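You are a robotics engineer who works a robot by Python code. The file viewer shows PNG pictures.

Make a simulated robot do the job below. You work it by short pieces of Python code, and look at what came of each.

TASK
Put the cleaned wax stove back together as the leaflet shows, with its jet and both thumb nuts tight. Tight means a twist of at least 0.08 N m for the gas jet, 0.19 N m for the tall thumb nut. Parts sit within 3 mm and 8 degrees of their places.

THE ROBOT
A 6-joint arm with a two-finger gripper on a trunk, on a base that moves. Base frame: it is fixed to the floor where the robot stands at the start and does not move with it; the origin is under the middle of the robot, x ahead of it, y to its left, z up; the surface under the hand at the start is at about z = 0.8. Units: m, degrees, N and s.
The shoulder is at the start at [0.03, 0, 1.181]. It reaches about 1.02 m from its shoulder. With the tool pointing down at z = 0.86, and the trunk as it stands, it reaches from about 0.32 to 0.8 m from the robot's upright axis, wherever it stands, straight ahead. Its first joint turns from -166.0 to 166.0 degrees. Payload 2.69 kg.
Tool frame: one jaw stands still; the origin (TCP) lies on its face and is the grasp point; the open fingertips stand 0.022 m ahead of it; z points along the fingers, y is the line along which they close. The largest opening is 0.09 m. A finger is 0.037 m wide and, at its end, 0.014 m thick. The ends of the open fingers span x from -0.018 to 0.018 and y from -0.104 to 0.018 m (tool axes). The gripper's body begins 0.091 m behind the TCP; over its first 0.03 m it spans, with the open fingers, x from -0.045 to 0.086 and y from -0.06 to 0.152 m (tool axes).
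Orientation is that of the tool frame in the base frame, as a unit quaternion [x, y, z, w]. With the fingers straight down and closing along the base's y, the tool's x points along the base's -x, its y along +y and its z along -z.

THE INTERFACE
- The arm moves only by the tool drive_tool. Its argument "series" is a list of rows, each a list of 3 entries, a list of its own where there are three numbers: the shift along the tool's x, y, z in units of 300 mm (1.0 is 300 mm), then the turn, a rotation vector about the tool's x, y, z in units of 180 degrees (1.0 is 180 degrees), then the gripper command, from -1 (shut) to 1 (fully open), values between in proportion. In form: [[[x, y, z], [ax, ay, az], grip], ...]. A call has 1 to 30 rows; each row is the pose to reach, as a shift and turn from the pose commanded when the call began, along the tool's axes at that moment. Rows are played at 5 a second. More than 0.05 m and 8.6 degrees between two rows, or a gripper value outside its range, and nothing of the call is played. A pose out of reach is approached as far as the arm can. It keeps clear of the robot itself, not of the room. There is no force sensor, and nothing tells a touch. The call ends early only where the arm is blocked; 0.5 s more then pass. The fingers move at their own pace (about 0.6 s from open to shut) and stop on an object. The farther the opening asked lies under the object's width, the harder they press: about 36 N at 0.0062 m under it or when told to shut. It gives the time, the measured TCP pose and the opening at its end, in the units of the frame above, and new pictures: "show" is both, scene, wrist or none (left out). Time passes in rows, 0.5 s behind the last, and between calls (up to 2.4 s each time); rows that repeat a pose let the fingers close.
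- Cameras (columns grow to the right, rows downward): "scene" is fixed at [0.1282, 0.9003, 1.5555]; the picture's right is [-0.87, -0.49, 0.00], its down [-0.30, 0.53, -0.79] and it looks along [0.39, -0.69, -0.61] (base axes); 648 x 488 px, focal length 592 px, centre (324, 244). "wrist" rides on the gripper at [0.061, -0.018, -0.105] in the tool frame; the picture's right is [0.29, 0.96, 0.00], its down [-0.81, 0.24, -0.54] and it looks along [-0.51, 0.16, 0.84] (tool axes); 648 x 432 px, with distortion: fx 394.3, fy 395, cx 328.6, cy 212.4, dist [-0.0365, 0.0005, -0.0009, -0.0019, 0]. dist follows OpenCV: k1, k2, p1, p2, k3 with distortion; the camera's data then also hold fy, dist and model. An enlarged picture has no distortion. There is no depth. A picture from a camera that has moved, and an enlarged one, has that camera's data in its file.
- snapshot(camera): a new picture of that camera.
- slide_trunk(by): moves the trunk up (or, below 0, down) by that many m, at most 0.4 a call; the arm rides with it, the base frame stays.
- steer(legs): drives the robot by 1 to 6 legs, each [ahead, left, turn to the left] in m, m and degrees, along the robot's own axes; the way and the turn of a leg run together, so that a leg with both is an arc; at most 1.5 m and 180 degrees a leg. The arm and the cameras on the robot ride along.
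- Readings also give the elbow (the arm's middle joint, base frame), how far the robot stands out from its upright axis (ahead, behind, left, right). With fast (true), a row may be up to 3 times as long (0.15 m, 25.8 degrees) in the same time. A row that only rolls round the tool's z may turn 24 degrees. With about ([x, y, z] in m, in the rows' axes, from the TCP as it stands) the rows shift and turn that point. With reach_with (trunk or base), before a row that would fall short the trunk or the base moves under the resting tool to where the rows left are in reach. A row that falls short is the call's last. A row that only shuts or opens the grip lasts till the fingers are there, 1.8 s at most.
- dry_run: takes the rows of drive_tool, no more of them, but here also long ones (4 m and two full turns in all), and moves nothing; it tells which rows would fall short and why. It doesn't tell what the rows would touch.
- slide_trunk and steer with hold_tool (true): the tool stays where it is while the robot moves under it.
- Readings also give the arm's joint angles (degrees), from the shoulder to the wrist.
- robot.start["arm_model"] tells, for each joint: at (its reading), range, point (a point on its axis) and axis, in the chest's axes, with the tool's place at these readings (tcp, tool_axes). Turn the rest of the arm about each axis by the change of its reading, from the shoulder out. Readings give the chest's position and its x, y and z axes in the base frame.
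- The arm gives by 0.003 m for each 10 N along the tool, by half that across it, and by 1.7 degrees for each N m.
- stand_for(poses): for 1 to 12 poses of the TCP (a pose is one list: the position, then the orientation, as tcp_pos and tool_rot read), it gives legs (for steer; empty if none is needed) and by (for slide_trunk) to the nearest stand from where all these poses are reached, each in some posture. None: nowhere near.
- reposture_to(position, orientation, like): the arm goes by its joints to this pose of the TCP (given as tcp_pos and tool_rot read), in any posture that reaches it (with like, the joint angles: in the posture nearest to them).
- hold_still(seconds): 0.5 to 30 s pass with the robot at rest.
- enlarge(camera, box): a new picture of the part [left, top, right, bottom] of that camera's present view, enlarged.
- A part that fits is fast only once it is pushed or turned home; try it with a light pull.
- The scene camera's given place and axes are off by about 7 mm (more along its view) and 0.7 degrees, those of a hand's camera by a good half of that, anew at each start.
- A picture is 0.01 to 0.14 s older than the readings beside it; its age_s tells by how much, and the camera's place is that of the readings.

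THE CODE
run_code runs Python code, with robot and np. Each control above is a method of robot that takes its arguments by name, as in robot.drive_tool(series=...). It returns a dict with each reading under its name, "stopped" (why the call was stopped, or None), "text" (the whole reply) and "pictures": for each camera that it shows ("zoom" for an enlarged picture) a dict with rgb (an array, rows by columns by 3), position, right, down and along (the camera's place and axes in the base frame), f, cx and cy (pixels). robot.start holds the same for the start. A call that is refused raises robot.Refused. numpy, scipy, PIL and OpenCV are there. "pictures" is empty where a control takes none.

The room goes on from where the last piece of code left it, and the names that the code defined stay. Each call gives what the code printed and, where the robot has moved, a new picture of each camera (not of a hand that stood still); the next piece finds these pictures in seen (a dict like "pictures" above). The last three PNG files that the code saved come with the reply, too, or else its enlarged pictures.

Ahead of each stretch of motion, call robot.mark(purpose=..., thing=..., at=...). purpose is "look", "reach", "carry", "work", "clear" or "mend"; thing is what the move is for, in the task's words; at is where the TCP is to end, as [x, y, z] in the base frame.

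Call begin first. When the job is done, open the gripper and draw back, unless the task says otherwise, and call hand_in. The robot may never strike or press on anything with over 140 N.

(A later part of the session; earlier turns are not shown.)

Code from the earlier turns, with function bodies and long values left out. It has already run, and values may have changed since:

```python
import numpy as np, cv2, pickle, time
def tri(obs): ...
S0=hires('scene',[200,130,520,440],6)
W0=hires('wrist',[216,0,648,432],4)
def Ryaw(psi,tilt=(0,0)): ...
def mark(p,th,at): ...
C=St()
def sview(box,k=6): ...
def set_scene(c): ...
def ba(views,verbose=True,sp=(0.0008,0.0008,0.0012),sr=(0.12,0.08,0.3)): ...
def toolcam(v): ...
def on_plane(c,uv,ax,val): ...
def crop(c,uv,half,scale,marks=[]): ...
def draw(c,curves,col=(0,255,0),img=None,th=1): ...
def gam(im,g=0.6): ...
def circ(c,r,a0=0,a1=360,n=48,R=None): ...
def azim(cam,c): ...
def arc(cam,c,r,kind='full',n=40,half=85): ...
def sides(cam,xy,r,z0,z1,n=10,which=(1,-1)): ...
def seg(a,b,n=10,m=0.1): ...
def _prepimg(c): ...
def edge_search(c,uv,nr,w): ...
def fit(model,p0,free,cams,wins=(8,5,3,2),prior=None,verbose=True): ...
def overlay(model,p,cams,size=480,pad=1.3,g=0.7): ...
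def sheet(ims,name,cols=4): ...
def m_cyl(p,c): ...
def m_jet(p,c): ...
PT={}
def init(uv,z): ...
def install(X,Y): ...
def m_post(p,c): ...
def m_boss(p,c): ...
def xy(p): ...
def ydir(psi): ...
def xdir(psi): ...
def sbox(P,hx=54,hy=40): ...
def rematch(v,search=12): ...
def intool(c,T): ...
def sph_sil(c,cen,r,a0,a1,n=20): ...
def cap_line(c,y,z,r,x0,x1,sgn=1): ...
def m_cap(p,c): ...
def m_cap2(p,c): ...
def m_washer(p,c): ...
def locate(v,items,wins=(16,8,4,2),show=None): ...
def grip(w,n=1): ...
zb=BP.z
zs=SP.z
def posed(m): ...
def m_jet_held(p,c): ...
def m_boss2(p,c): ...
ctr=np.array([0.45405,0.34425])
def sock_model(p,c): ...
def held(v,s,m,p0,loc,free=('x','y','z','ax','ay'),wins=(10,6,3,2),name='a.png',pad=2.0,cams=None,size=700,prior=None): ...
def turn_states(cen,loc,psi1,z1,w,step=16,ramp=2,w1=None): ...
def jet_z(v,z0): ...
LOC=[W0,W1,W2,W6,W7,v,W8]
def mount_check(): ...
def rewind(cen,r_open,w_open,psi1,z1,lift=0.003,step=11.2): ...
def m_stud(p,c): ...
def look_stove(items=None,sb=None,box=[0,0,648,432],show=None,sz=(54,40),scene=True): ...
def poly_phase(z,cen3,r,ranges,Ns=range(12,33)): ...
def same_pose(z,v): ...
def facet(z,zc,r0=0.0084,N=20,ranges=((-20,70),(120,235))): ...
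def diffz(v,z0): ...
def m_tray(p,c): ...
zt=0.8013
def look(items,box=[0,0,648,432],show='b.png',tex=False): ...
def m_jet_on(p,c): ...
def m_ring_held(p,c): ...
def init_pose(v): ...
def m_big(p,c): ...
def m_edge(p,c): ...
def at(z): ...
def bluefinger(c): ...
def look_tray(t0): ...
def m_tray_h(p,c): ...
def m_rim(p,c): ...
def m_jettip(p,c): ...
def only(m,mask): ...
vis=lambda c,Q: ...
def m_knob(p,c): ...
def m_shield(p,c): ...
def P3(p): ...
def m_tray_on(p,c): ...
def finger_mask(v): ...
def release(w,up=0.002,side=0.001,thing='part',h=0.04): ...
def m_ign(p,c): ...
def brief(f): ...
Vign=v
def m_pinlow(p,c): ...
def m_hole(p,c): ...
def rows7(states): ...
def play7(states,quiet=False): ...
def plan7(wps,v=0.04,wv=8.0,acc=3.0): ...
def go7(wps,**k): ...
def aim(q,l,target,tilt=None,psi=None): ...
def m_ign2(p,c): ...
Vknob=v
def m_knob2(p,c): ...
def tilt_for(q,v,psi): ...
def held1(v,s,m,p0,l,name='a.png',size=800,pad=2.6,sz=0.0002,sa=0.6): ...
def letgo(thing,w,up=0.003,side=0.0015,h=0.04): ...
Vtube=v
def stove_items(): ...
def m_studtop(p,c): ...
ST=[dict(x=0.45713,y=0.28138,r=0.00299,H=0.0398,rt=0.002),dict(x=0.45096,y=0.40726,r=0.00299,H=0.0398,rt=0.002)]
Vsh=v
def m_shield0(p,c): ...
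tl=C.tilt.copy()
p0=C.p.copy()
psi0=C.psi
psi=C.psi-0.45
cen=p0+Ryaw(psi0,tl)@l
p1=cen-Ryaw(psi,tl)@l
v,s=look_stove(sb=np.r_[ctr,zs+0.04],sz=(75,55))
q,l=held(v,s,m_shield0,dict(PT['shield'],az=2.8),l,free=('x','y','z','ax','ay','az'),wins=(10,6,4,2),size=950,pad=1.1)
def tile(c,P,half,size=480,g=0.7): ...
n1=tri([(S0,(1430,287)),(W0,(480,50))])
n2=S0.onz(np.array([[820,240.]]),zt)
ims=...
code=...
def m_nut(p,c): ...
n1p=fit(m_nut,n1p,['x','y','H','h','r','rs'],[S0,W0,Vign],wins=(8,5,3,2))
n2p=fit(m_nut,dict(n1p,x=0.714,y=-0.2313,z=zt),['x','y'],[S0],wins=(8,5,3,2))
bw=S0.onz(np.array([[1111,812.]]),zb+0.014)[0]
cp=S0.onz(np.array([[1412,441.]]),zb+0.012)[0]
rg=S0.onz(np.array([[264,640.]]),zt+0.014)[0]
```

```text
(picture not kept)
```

```python
def lean(psi,deg):
    y=ydir(psi); return np.array([y[1],-y[0]])*deg
psi=-87.2; tl=lean(psi,7.0); print((Ryaw(psi,tl)@[0,-1,0]).round(3))
def wash_tcp(g,psi,tl,xo,gap=0.0006,tip=0.0004):
    R=Ryaw(psi,tl); zc=0.022-(g['h']-tip)/R[2,2]*-1
    return np.r_[g['x'],g['y'],g['z']+g['h']]+ydir(psi)*g['r']-R@np.array([xo,-gap,zc])
g=PT['w1']; tg=wash_tcp(g,psi,tl,-0.004); print(tg, tg+Ryaw(psi,tl)@[0,0,0.022])
hov=tg+[0,0,0.022]+ydir(psi)*0.002-np.array([-0.001,0.0003,0.0018])
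letgo('wind shield',0.013,up=0.0015)
mark('reach','washer',hov)
go7([(C.p+[0,0,0.040],C.psi,0.013,0.02),(np.r_[0.41,0.27,0.938],psi,0.018,0.04,(0,0)),(np.r_[hov[:2]+[0.002,0.035],0.888],psi,0.023,0.04,tl),(np.r_[hov[:2],0.872],psi,0.023,0.03),(hov,psi,0.023,0.02)])
v=look([(m_washer,PT['w1']),(m_washer,PT['w2'])]); Vw1=v
s=set_scene(sview(sbox(np.r_[ctr,zs+0.035],75,55)))
qs=fit(posed(m_shield0),dict(PT['shield'],x=ctr[0],y=ctr[1],z=zs+0.024,ax=0,ay=0,az=2.8),['x','y','z','ax','ay','az'],[s],prior=dict(x=(ctr[0],0.0003),y=(ctr[1],0.0003)))
sheet(overlay(posed(m_shield0),qs,[s],size=1000,pad=1.2),'a.png')
```

```text
[-0.991 -0.048 -0.122]
[ 0.3858 -0.0394  0.8348] [ 0.3885 -0.0393  0.8129]
t 195.6 cmd [ 0.3888 -0.0396  0.855 ] yaw -87.2 | meas-cmd mm [-0.63  0.4   2.15] deg [0.22 0.28 0.14] | w 22.4 (cmd 23.0) j7 91.6 chest z 1.1810
cam in read tool [ 0.061  -0.0195 -0.1054]  in cmd tool [ 0.061  -0.0195 -0.1079]
dx=0.34(0.02) dy=-0.01(0.04) dz=-1.02(0.06) | med px 0.30
true tcp [ 0.3882 -0.0394  0.856 ] true-cmd mm [-0.65  0.19  1.02]
x=453.70(0.05) y=344.09(0.08) z=869.97(0.10) ax=0.05(0.04) ay=-0.06(0.05) az=2.75(0.05) | med px 0.23
at 196 s; pictures: scene, wrist, b.png, a.png
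```

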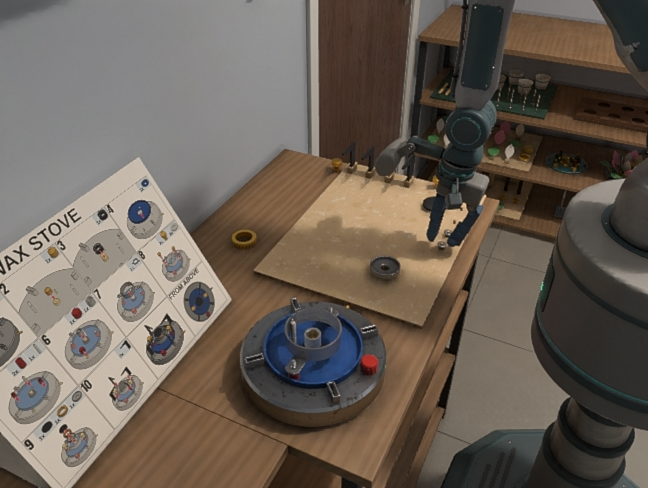

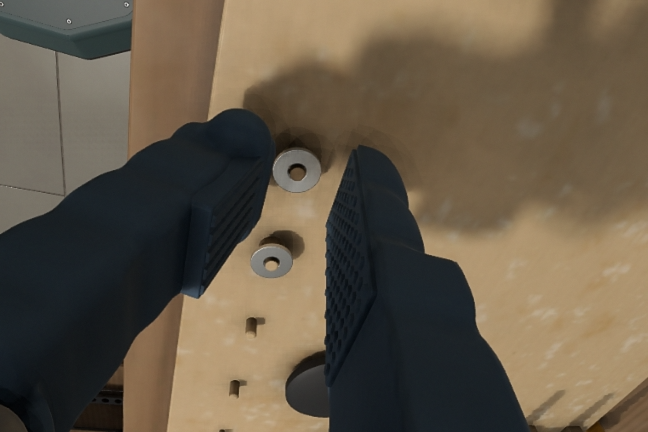

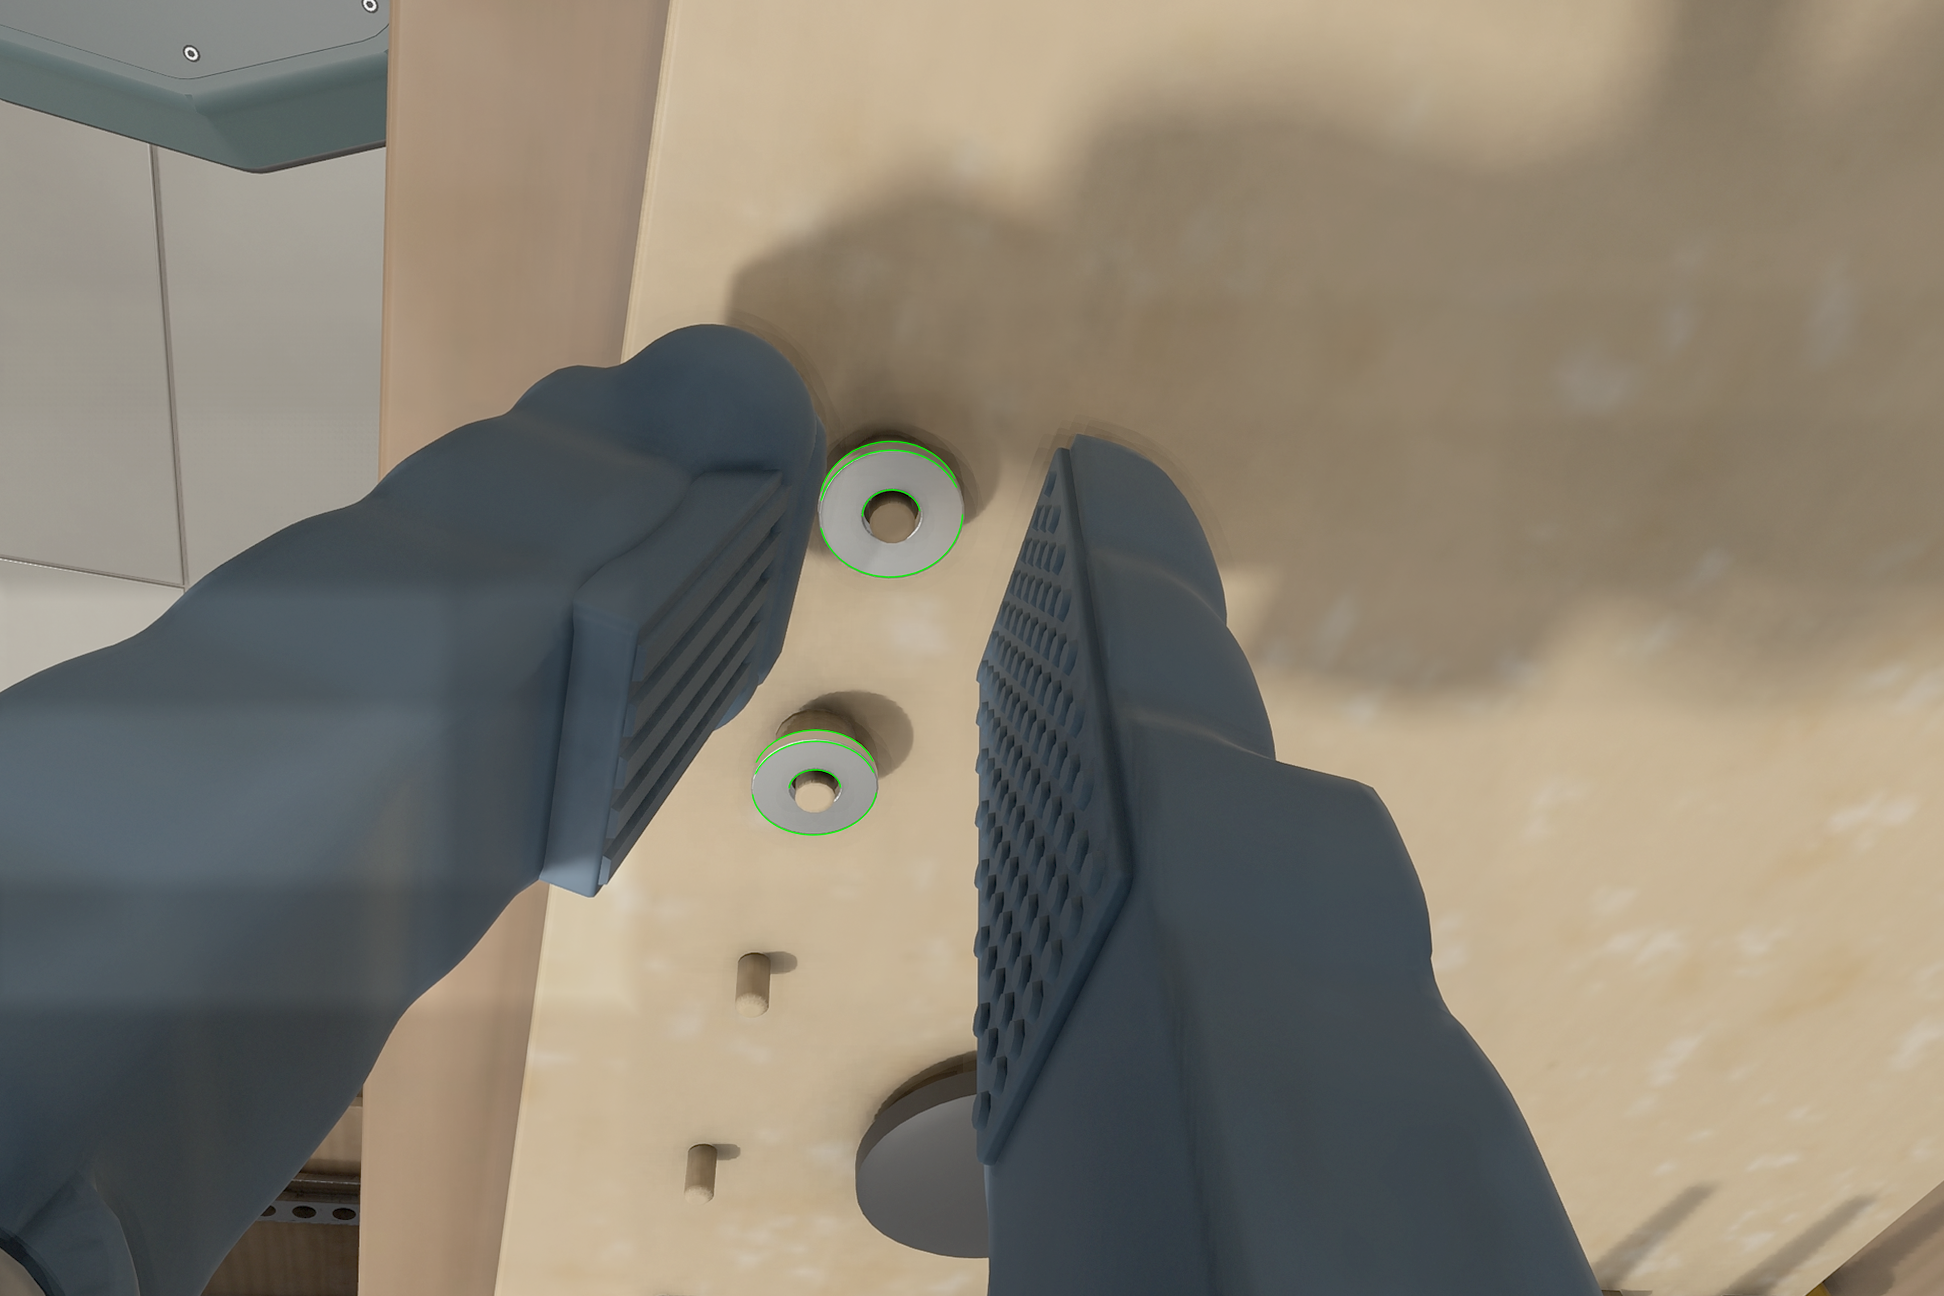

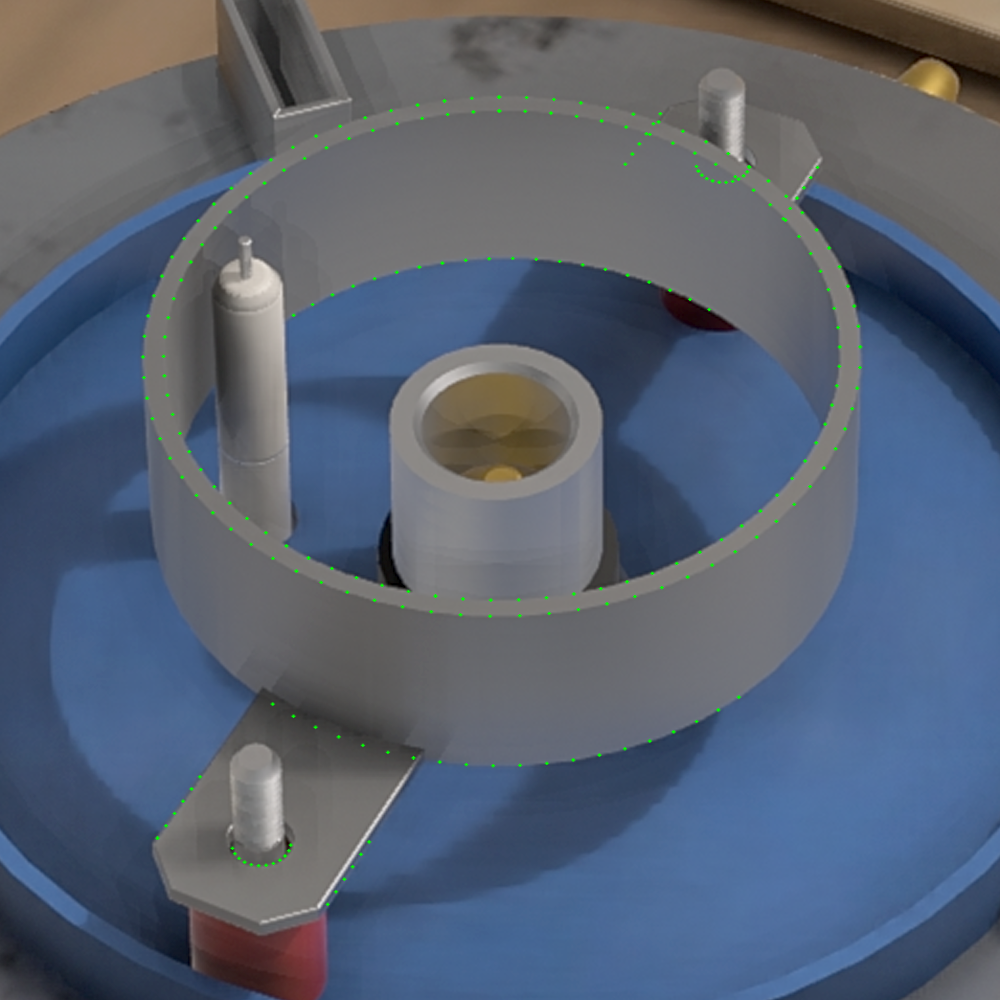

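```python
err=C.err.copy(); err[2]=0.0013
tg=wash_tcp(g,psi,tl,-0.004)-err
mark('reach','washer',tg)
go7([(tg+ydir(psi)*0.0010+[0,0,0.005],psi,0.023,0.010),(tg,psi,0.023,0.003)],acc=2)
v=look([(m_washer,PT['w1']),(m_washer,PT['w2'])],show=None)
print('tip z above board',((v.T[0]+v.T[1]@[0,0,0.022])[2]-zb)*1000,'washer top centre in tool',(v.T[1].T@(P3(g)+[0,0,g['h']]-v.T[0])*1000).round(2))
s=set_scene(sview(sbox(P3(g)+[0,0,0.01])))
sheet(overlay(m_washer,g,[v,s],size=900,pad=3.5),'a.png')
```

```text
t 197.1 cmd [ 0.3865 -0.0396  0.8335] yaw -87.2 | meas-cmd mm [-0.38  0.39  2.05] deg [0.22 0.28 0.14] | w 22.4 (cmd 23.0) j7 87.9 chest z 1.1810
cam in read tool [ 0.0625 -0.019  -0.1061]  in cmd tool [ 0.0624 -0.0187 -0.1085]
dx=0.50(0.02) dy=0.14(0.04) dz=-0.63(0.05) | med px 0.38
true tcp [ 0.3862 -0.0388  0.835 ] true-cmd mm [-0.24  0.84  1.59]
tip z above board 0.751329830099845 washer top centre in tool [-4.65 -9.7  10.46]
at 197 s; pictures: scene, wrist, a.png
```

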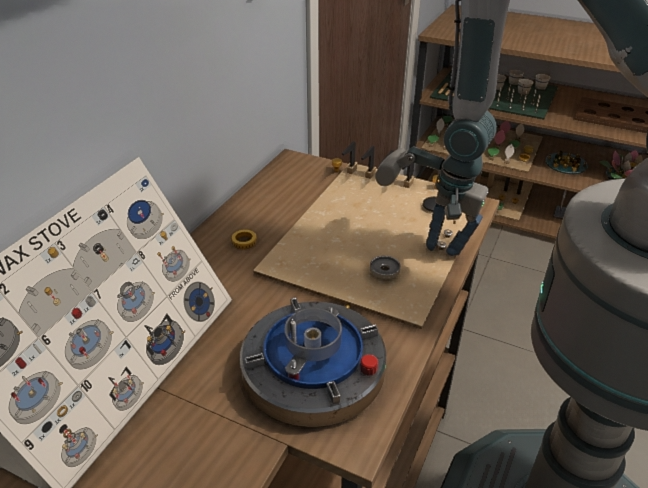

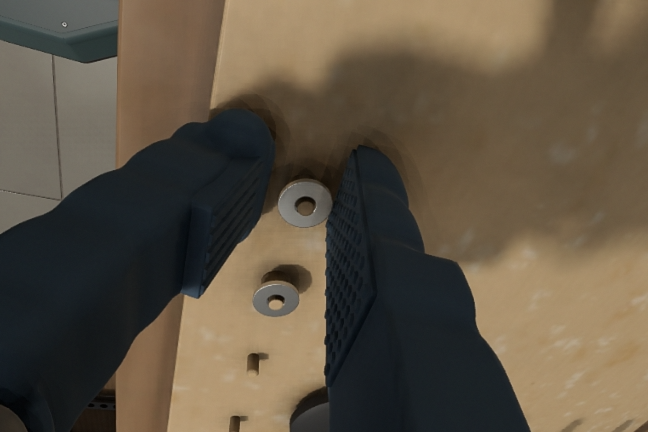

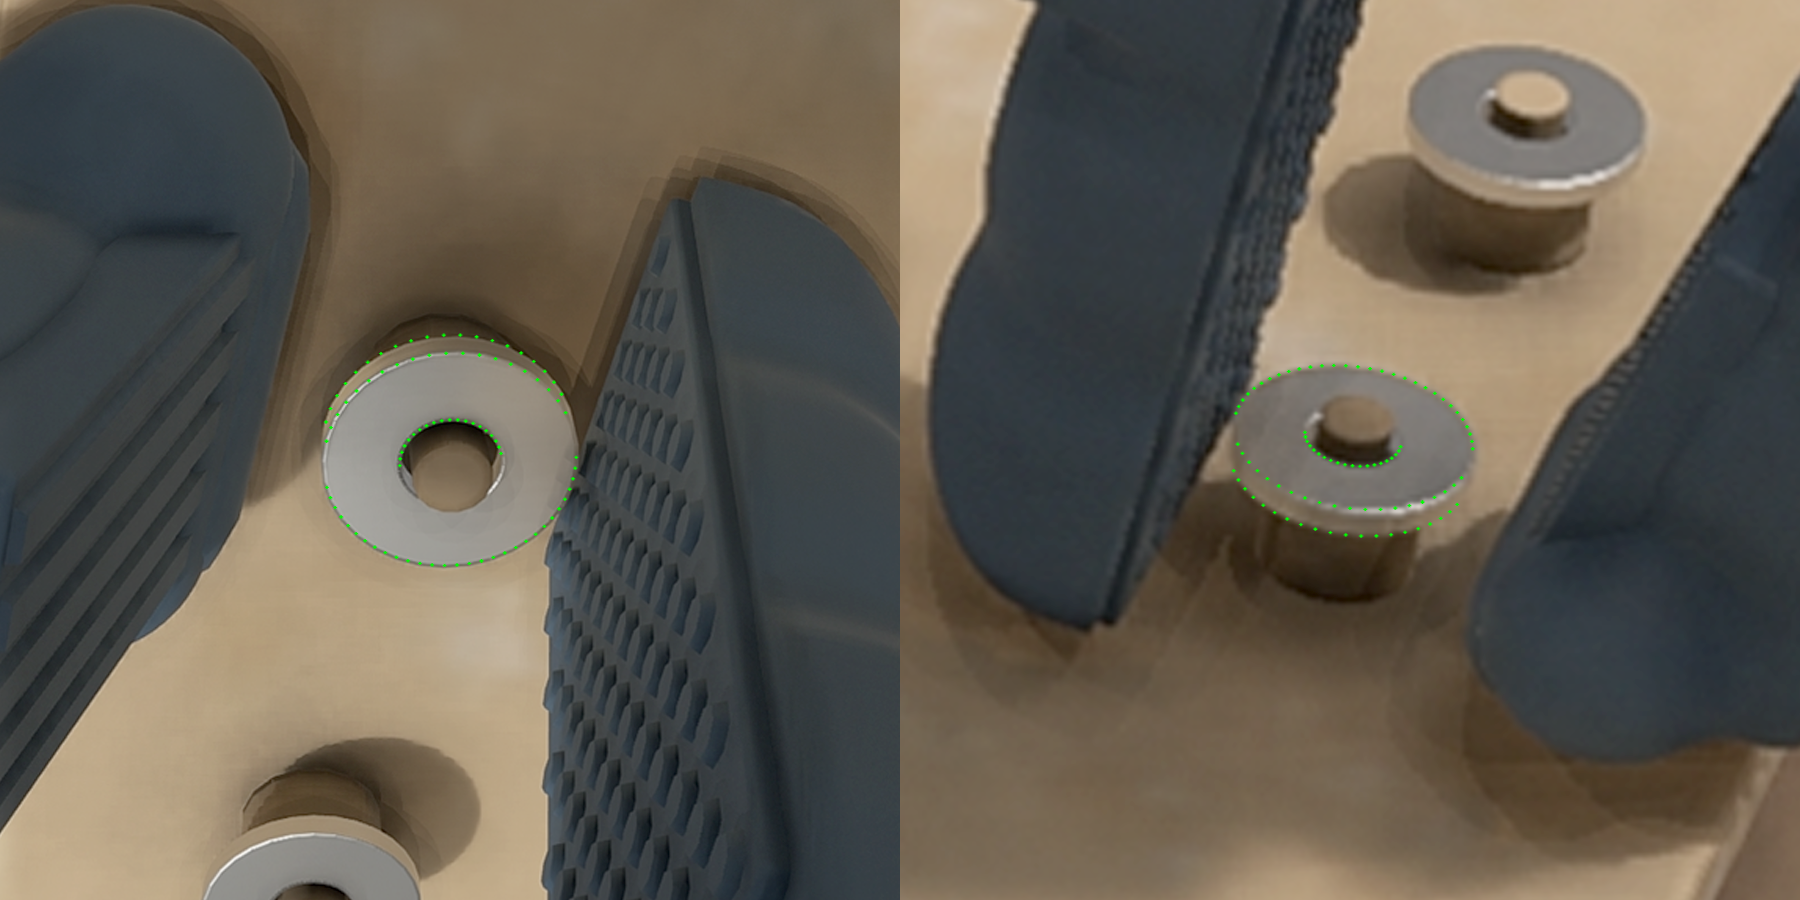

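```python
p1=C.p-ydir(psi)*0.0005-[0,0,0.0005]
play7([np.r_[p1,psi,0.0195],np.r_[p1,psi,0.014],np.r_[p1,psi,0.014]])
mark('carry','washer',np.r_[ST[1]['x'],ST[1]['y'],zs+0.06])
play7([np.r_[p1+[0,0,h],psi,0.014] for h in (0.002,0.006,0.011)])
v=look([(m_washer,PT['w2'])],show=None); s=set_scene(sview(sbox(P3(g)+[0,0,0.02])))
wm=dict(g,h=0.0025)
q,l=held(v,s,m_washer,wm,[-0.0046,-0.0082,0.013],size=900,pad=3.0)
```

```text
t 198.1 cmd [ 0.386  -0.0396  0.833 ] yaw -87.2 | meas-cmd mm [0.32 1.12 2.45] deg [-0.35  0.34  0.18] | w 13.5 (cmd 14.0) j7 85.3 chest z 1.1811
t 199.1 cmd [ 0.386  -0.0396  0.844 ] yaw -87.2 | meas-cmd mm [-0.08 -0.18  1.25] deg [ 0.07 -0.05  0.05] | w 13.5 (cmd 14.0) j7 87.6 chest z 1.1810
cam in read tool [ 0.0626 -0.0195 -0.1066]  in cmd tool [ 0.0623 -0.0196 -0.1079]
dx=-0.21(0.05) dy=-0.24(0.16) dz=-0.87(0.18) | med px 0.23
true tcp [ 0.3852 -0.0395  0.845 ] true-cmd mm [-0.8   0.12  1.  ]
x=379.62(0.05) y=-45.77(0.09) z=828.27(0.12) ax=3.65(0.41) ay=-3.46(0.50) | med px 0.52
in tool [-5.97 -7.89 15.83] tilt [-3.6  3.4]
at 199 s; pictures: scene, wrist, a.png
```

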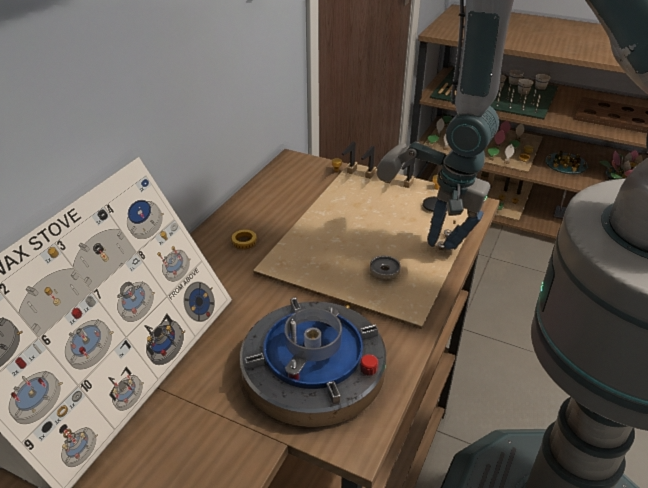

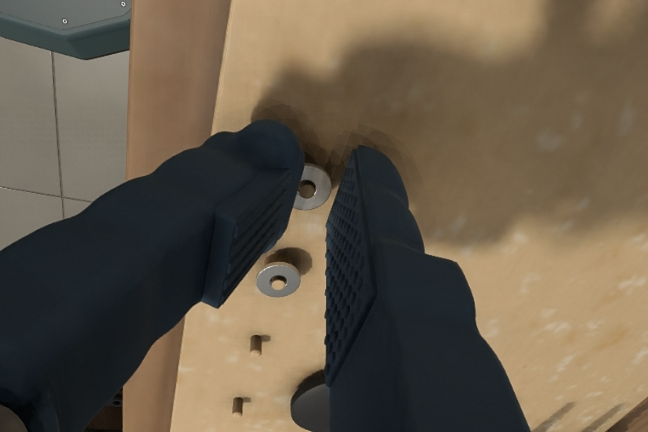

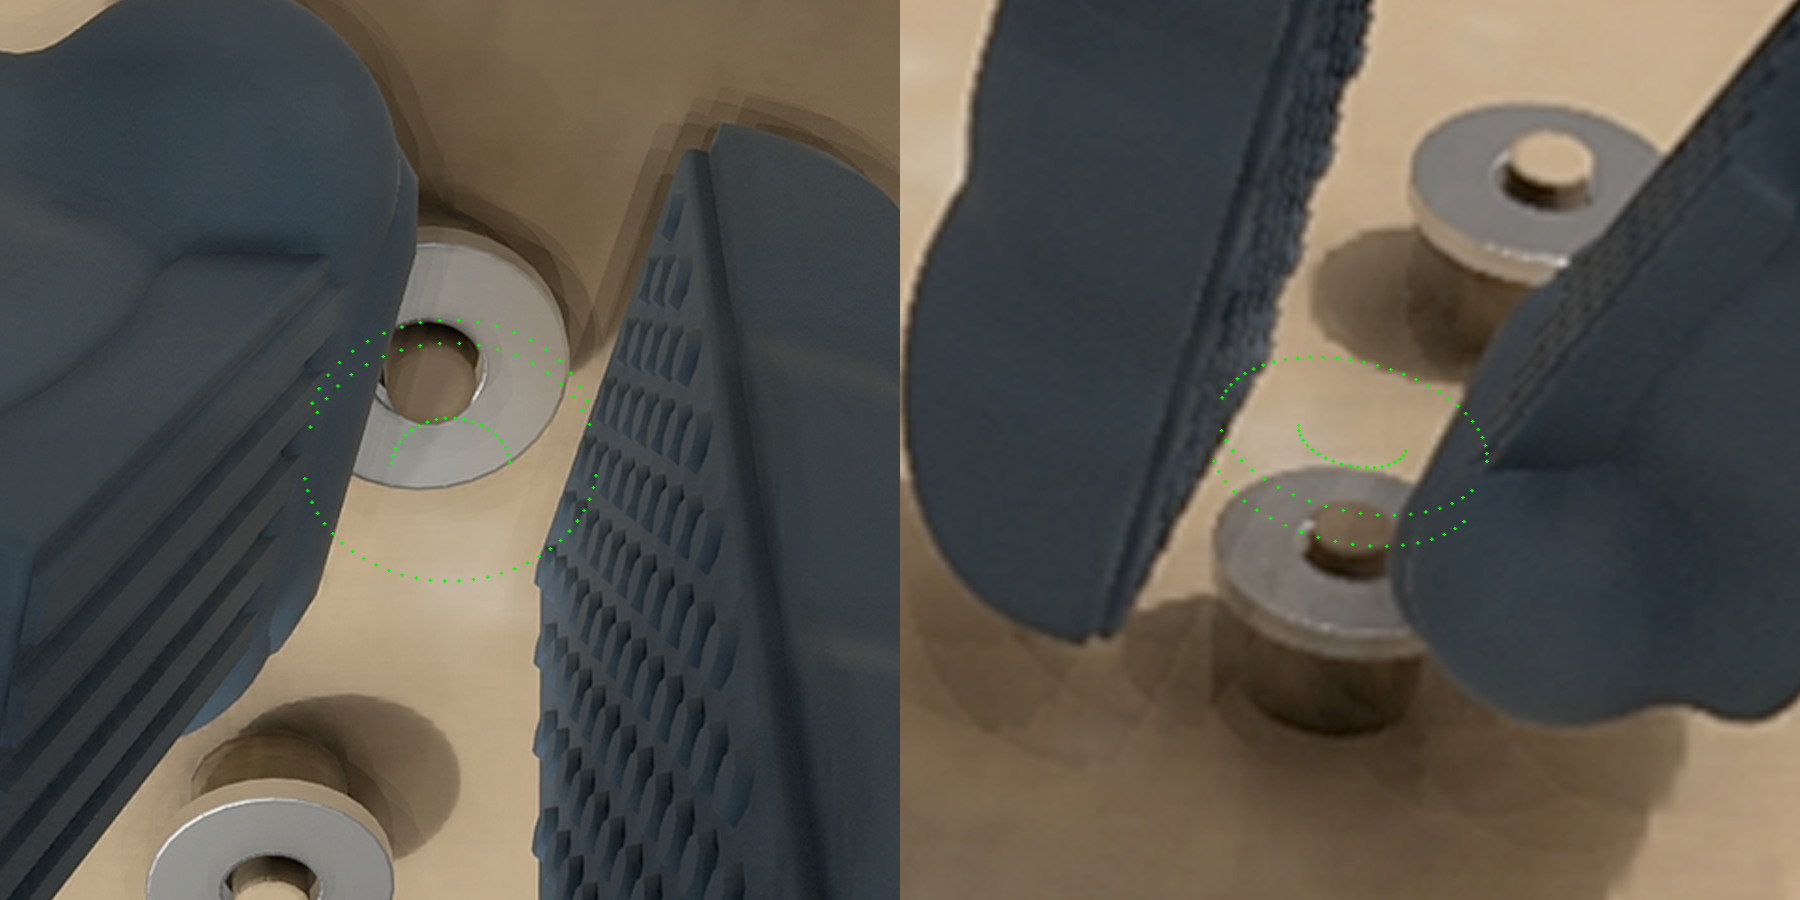

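```python
pw=None
for k,(p,ps,w,t,m) in enumerate(C.log):
    if abs(m['w']-w)>0.0008 and (pw is None or abs(w-pw)>1e-5 or k%7==0): print(k,p.round(4),round(ps),'cmd %.1f read %.1f'%(w*1000,m['w']*1000),'dz %.1f'%((m['p'][2]-p[2])*1000),np.round(t,1))
    pw=w
Vfail=v; Sfail=s
Rt,pt=v.T[1],v.T[0]
def grid_on(c,xs,img):
    im=img.copy()
    for x,col in xs:
        for z in range(0,24,4):
            P=np.array([pt+Rt@np.array([x,y,z])/1000 for y in (-32,4)]); uv=c.proj(P)
            cv2.line(im,tuple(np.int32(uv[0])),tuple(np.int32(uv[1])),col,1,cv2.LINE_AA); cv2.putText(im,str(z),tuple(np.int32(uv[1])),0,0.5,col,1)
        for y in range(-32,5,4):
            P=np.array([pt+Rt@np.array([x,y,z])/1000 for z in (0,22)]); uv=c.proj(P)
            cv2.line(im,tuple(np.int32(uv[0])),tuple(np.int32(uv[1])),col,1,cv2.LINE_AA); cv2.putText(im,str(y),tuple(np.int32(uv[1]+[-8,14])),0,0.5,col,1)
    return im
d=crop(s,s.proj(pt+Rt@[0.008,-0.014,0.01]),80,6); d2=crop(v,v.proj(pt+Rt@[0.008,-0.014,0.01]),300,1.6)
sheet([grid_on(d,[(16,(0,255,0))],gam(d.img,0.5)),grid_on(d2,[(16,(0,255,0))],gam(d2.img,0.5))],'a.png')
print(Rt.T@(s.pos-pt))
```

```text
3 [ 0.408  -0.028   0.8324] 107 cmd 12.0 read 14.3 dz 3.2 [0. 0.]
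7 [0.4477 0.3413 0.879 ] 121 cmd 12.0 read 13.2 dz 2.1 [0. 0.]
10 [0.4565 0.3362 0.8742] 196 cmd 12.0 read 15.1 dz 2.8 [0. 0.]
13 [0.4565 0.3362 0.875 ] 196 cmd 12.0 read 15.0 dz 1.6 [0. 0.]
14 [0.4614 0.3406 0.8747] -117 cmd 12.0 read 14.5 dz 1.1 [0. 0.]
17 [0.4463 0.3471 0.875 ] 70 cmd 12.0 read 15.1 dz 1.3 [0. 0.]
19 [0.4587 0.351  0.8728] -34 cmd 8.9 read 12.5 dz 5.2 [0. 0.]
21 [0.4617 0.3473 0.8728] -68 cmd 8.9 read 12.0 dz 5.7 [0. 0.]
23 [0.4549 0.3359 0.875 ] 185 cmd 11.0 read 14.5 dz 1.1 [0. 0.]
26 [0.4604 0.3495 0.872 ] -50 cmd 7.8 read 10.7 dz 5.8 [0. 0.]
28 [0.4618 0.347  0.872 ] -70 cmd 7.8 read 10.1 dz 7.5 [0. 0.]
29 [0.4632 0.3475 0.884 ] -70 cmd 21.0 read 20.2 dz 0.5 [0. 0.]
32 [0.6221 0.2642 0.823 ] 2 cmd 26.0 read 28.5 dz 2.4 [0. 0.]
35 [0.4546 0.3584 0.863 ] 3 cmd 26.0 read 28.5 dz 5.5 [0. 0.]
38 [0.5827 0.1932 0.8238] 3 cmd 3.3 read 9.2 dz 10.5 [0. 0.]
40 [0.5818 0.1935 0.8233] 3 cmd 5.8 read 6.7 dz 1.8 [0. 0.]
41 [0.5818 0.1935 0.8233] 3 cmd 0.0 read 3.2 dz 2.3 [0. 0.]
42 [0.5818 0.1965 0.8533] 3 cmd 0.0 read 3.2 dz 1.6 [0. 0.]
49 [0.4019 0.1489 0.8372] 3 cmd 11.5 read 15.0 dz 1.5 [0. 0.]
55 [ 0.3649 -0.1596  0.8373] 3 cmd 11.5 read 14.1 dz 1.7 [0. 0.]
56 [0.4475 0.3999 0.9193] 152 cmd 11.5 read 14.1 dz 0.5 [0. 0.]
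61 [ 0.3852 -0.2501  0.8531] 115 cmd 4.5 read 7.2 dz 0.8 [0. 0.]
63 [0.4857 0.3439 0.8918] 115 cmd 4.5 read 7.3 dz 1.3 [0.2 0.9]
68 [ 0.5343 -0.1417  0.8332] 93 cmd 22.0 read 24.5 dz 3.4 [0. 0.]
70 [0.3545 0.3519 0.891 ] 3 cmd 22.0 read 24.5 dz 1.7 [1.9 0.7]
76 [0.3771 0.0772 0.8351] 3 cmd 21.5 read 24.7 dz 1.7 [0. 0.]
77 [0.4539 0.3568 0.8986] 3 cmd 21.5 read 24.7 dz 2.0 [0. 0.]
82 [ 0.5973 -0.0943  0.8341] 3 cmd 2.0 read 5.4 dz 1.9 [0. 0.]
84 [0.4147 0.3418 0.9084] -87 cmd 2.0 read 5.4 dz -0.2 [-0.2 -1.3]
[ 0.9436 -0.1129 -0.7228]
at 199 s; pictures: a.png
```

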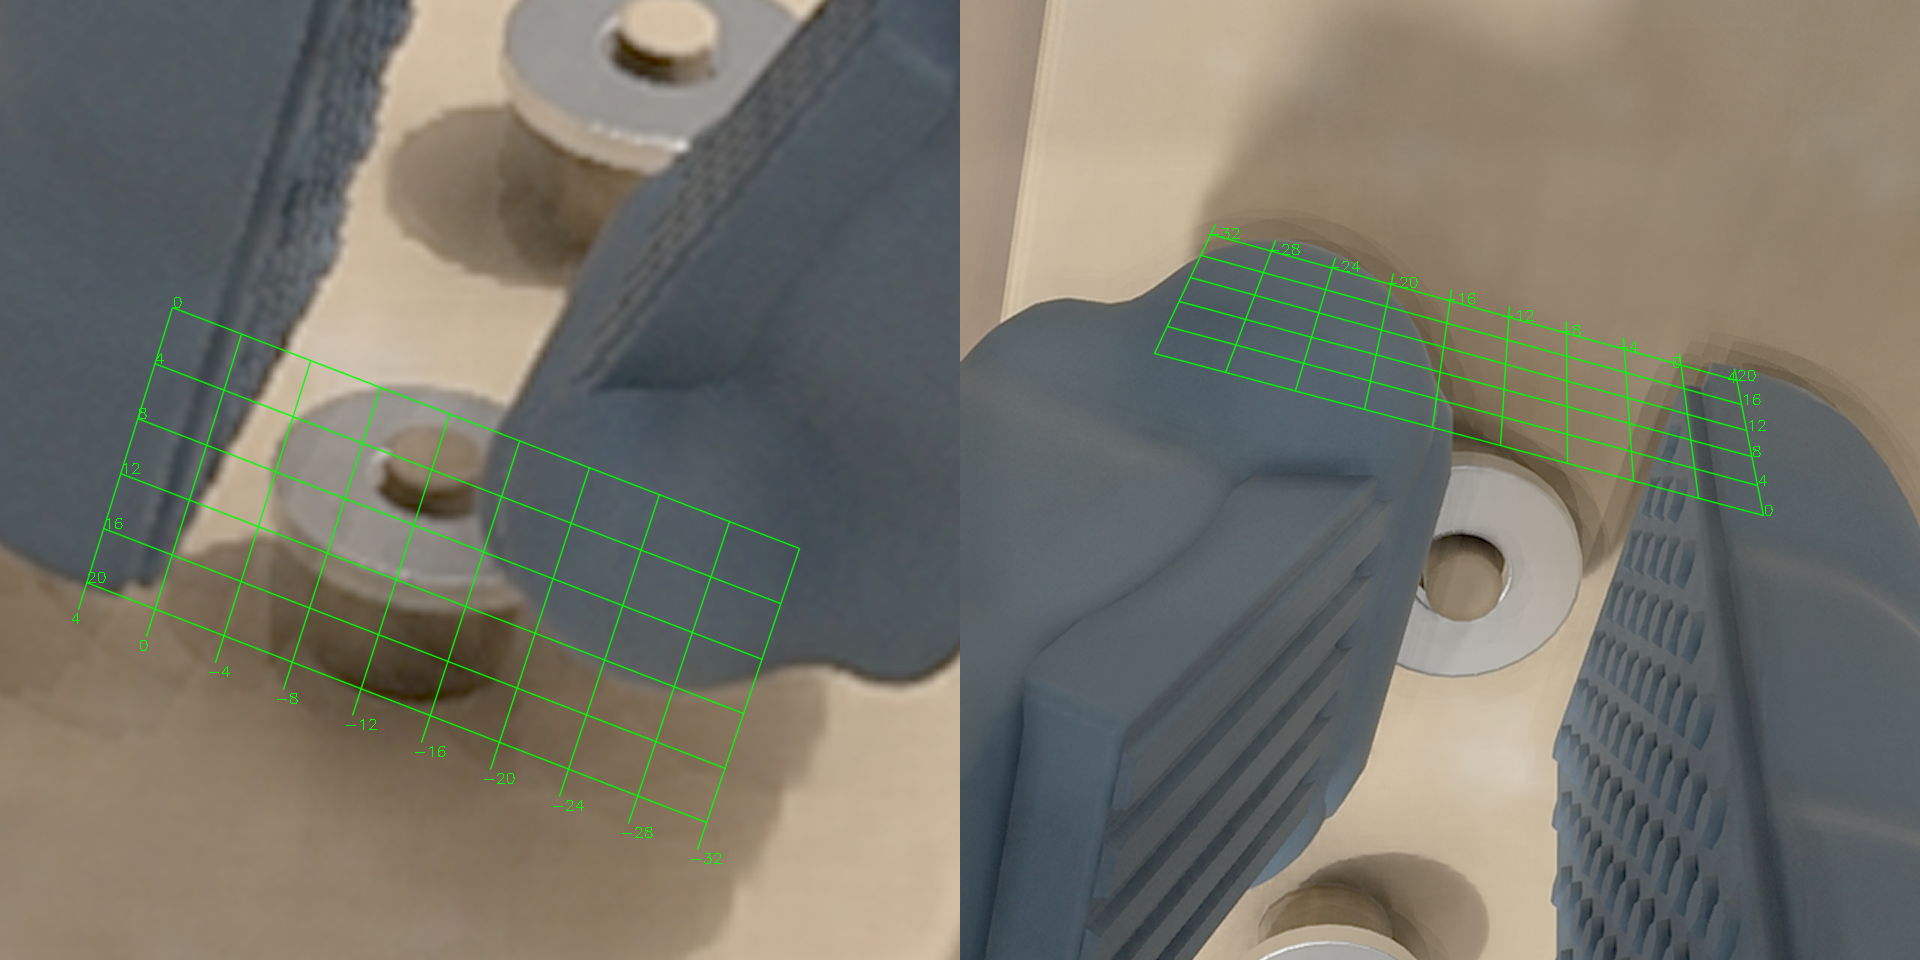

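```python
g=fit(m_washer,dict(PT['w1']),['x','y'],[v,s],wins=(8,5,3,2))
tl=lean(psi,15.0); err=np.array([-0.0005,0.0005,0.0013])
tA=wash_tcp(g,psi,tl,-0.004,gap=0.0008,tip=0.0022)-err
mark('mend','washer',tA)
play7([np.r_[C.p+[0,0,0.001],psi,0.021,lean(psi,8.5)],np.r_[(C.p+tA)/2+[0,0,0.005],psi,0.021,lean(psi,12)],np.r_[tA+[0,0,0.006]+ydir(psi)*0.0007,psi,0.021,tl],np.r_[tA+[0,0,0.002]+ydir(psi)*0.0003,psi,0.021,tl],np.r_[tA,psi,0.021,tl]])
v=look([(m_washer,g),(m_washer,PT['w2'])],show=None)
print('tip z above board',((v.T[0]+v.T[1]@[0,0,0.022])[2]-zb)*1000,'washer top centre in tool',(v.T[1].T@(P3(g)+[0,0,g['h']]-v.T[0])*1000).round(2))
s=set_scene(sview(sbox(P3(g)+[0,0,0.01])))
sheet(overlay(m_washer,g,[v,s],size=900,pad=3.5),'a.png')
```

```text
x=378.03(0.02) y=-43.96(0.02) | med px 0.28
t 200.4 cmd [ 0.3845 -0.0402  0.8348] yaw -87.2 | meas-cmd mm [0.27 0.66 2.  ] deg [-0.15  0.28  0.12] | w 20.3 (cmd 21.0) j7 85.5 chest z 1.1810
cam in read tool [ 0.0614 -0.0202 -0.1069]  in cmd tool [ 0.0622 -0.0191 -0.1087]
dx=0.67(0.02) dy=0.11(0.04) dz=-0.56(0.05) | med px 0.25
true tcp [ 0.3845 -0.0395  0.8365] true-cmd mm [-0.04  0.66  1.72]
tip z above board 2.808380184909476 washer top centre in tool [-4.08 -9.77 10.88]
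at 200 s; pictures: scene, wrist, a.png
```

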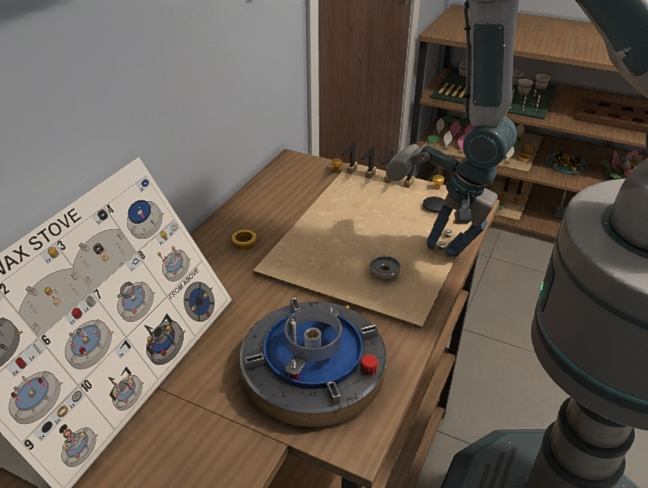

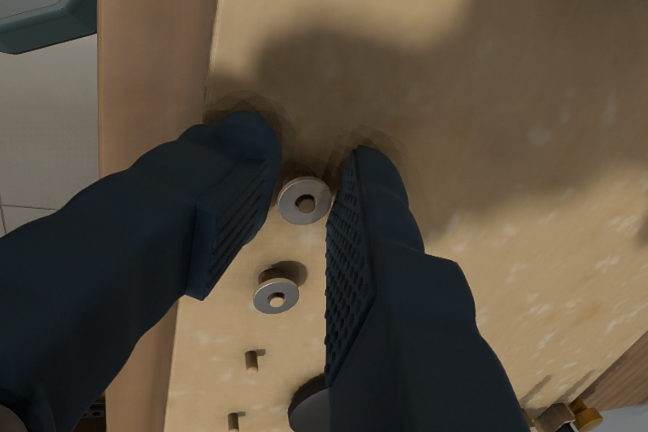

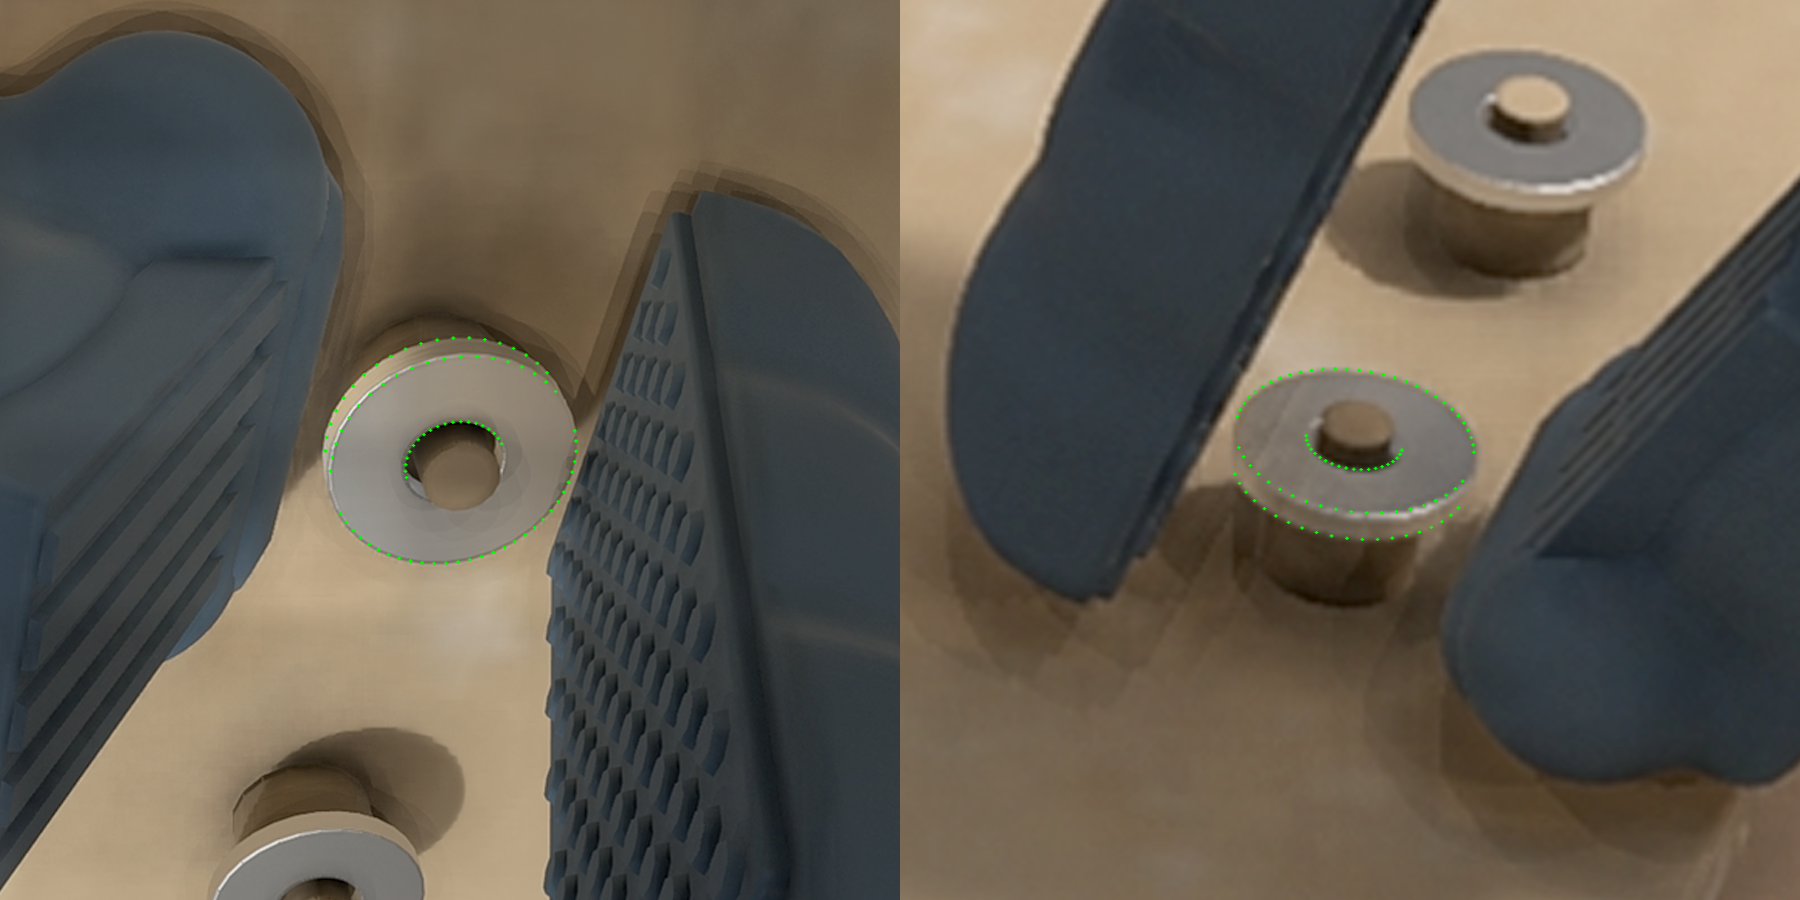

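```python
p1=C.p-ydir(psi)*0.0003-[0,0,0.0026]
play7([np.r_[(C.p+p1)/2,psi,0.021],np.r_[p1,psi,0.018],np.r_[p1,psi,0.013],np.r_[p1,psi,0.013]])
v=look([(m_washer,PT['w2'])],show=None); s=set_scene(sview(sbox(P3(g)+[0,0,0.01])))
q,l=held(v,s,m_washer,wm,v.T[1].T@(P3(g)+[0,0,0.0086]-v.T[0]),size=900,pad=3.0)
```

```text
t 201.7 cmd [ 0.3842 -0.0402  0.8322] yaw -87.2 | meas-cmd mm [ 0.07 -0.03  3.4 ] deg [-0.06  0.21  0.13] | w 10.8 (cmd 13.0) j7 85.7 chest z 1.1799
cam in read tool [ 0.0621 -0.0195 -0.1063]  in cmd tool [ 0.0621 -0.0183 -0.1096]
dx=0.69(0.07) dy=-0.12(0.17) dz=0.03(0.16) | med px 0.27
true tcp [ 0.3843 -0.0397  0.836 ] true-cmd mm [0.05 0.42 3.83]
x=376.45(0.07) y=-41.95(0.09) z=824.85(0.12) ax=2.56(0.41) ay=5.22(0.49) | med px 0.40
in tool [ -1.82 -10.54   8.77] tilt [5.1 2.7]
at 202 s; pictures: scene, wrist, a.png
```

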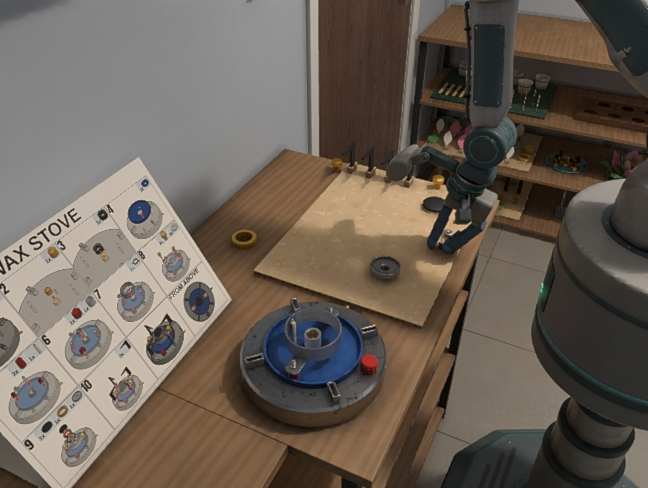

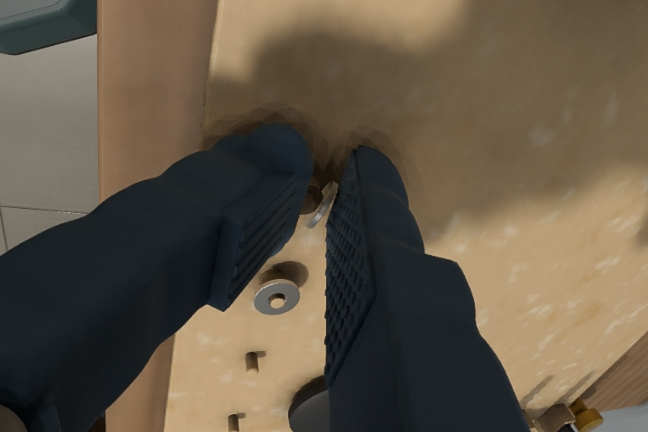

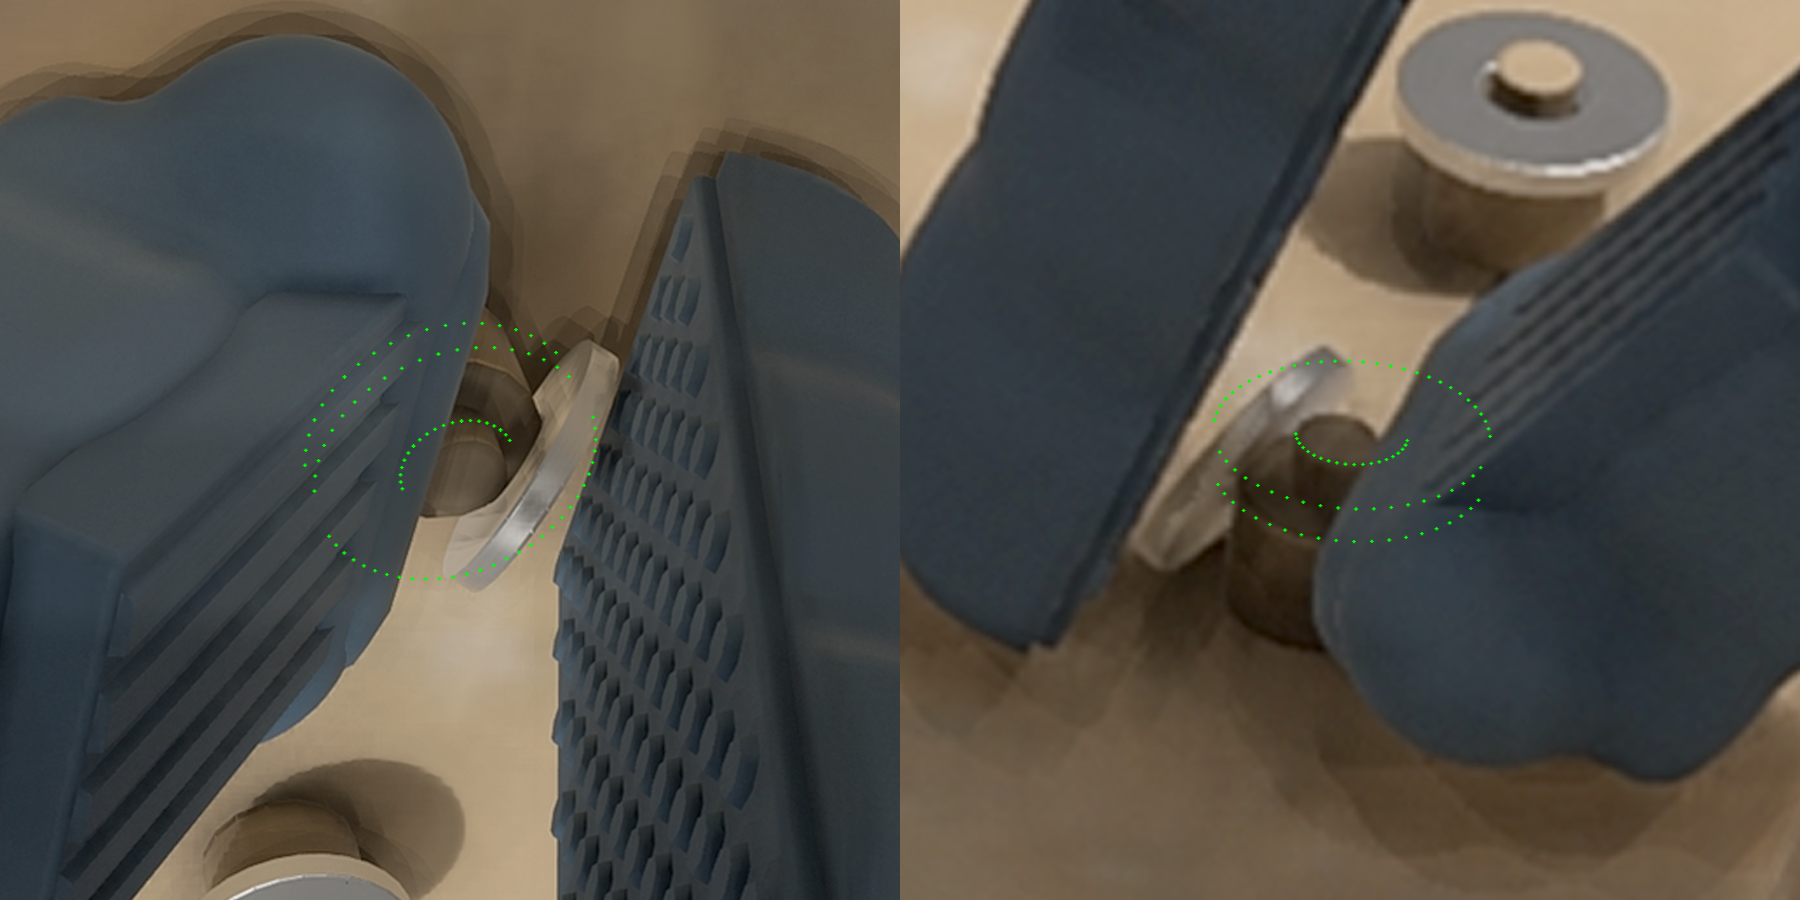

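```python
r=robot.snapshot(camera='wrist'); print(r['text'][:900])
v=look([(m_washer,PT['w2'])],show=None); s=set_scene(sview(sbox(P3(g)+[0,0,0.01])))
sheet([tile(v,P3(g)+[0,0,0.008],280,900,0.6),tile(s,P3(g)+[0,0,0.008],90,900,0.6)],'a.png')
```

```text
taken
cam in read tool [ 0.0621 -0.0195 -0.1063]  in cmd tool [ 0.0621 -0.0183 -0.1096]
dx=0.70(0.07) dy=-0.13(0.17) dz=0.02(0.16) | med px 0.27
true tcp [ 0.3843 -0.0398  0.836 ] true-cmd mm [0.06 0.41 3.81]
at 202 s; pictures: a.png
```

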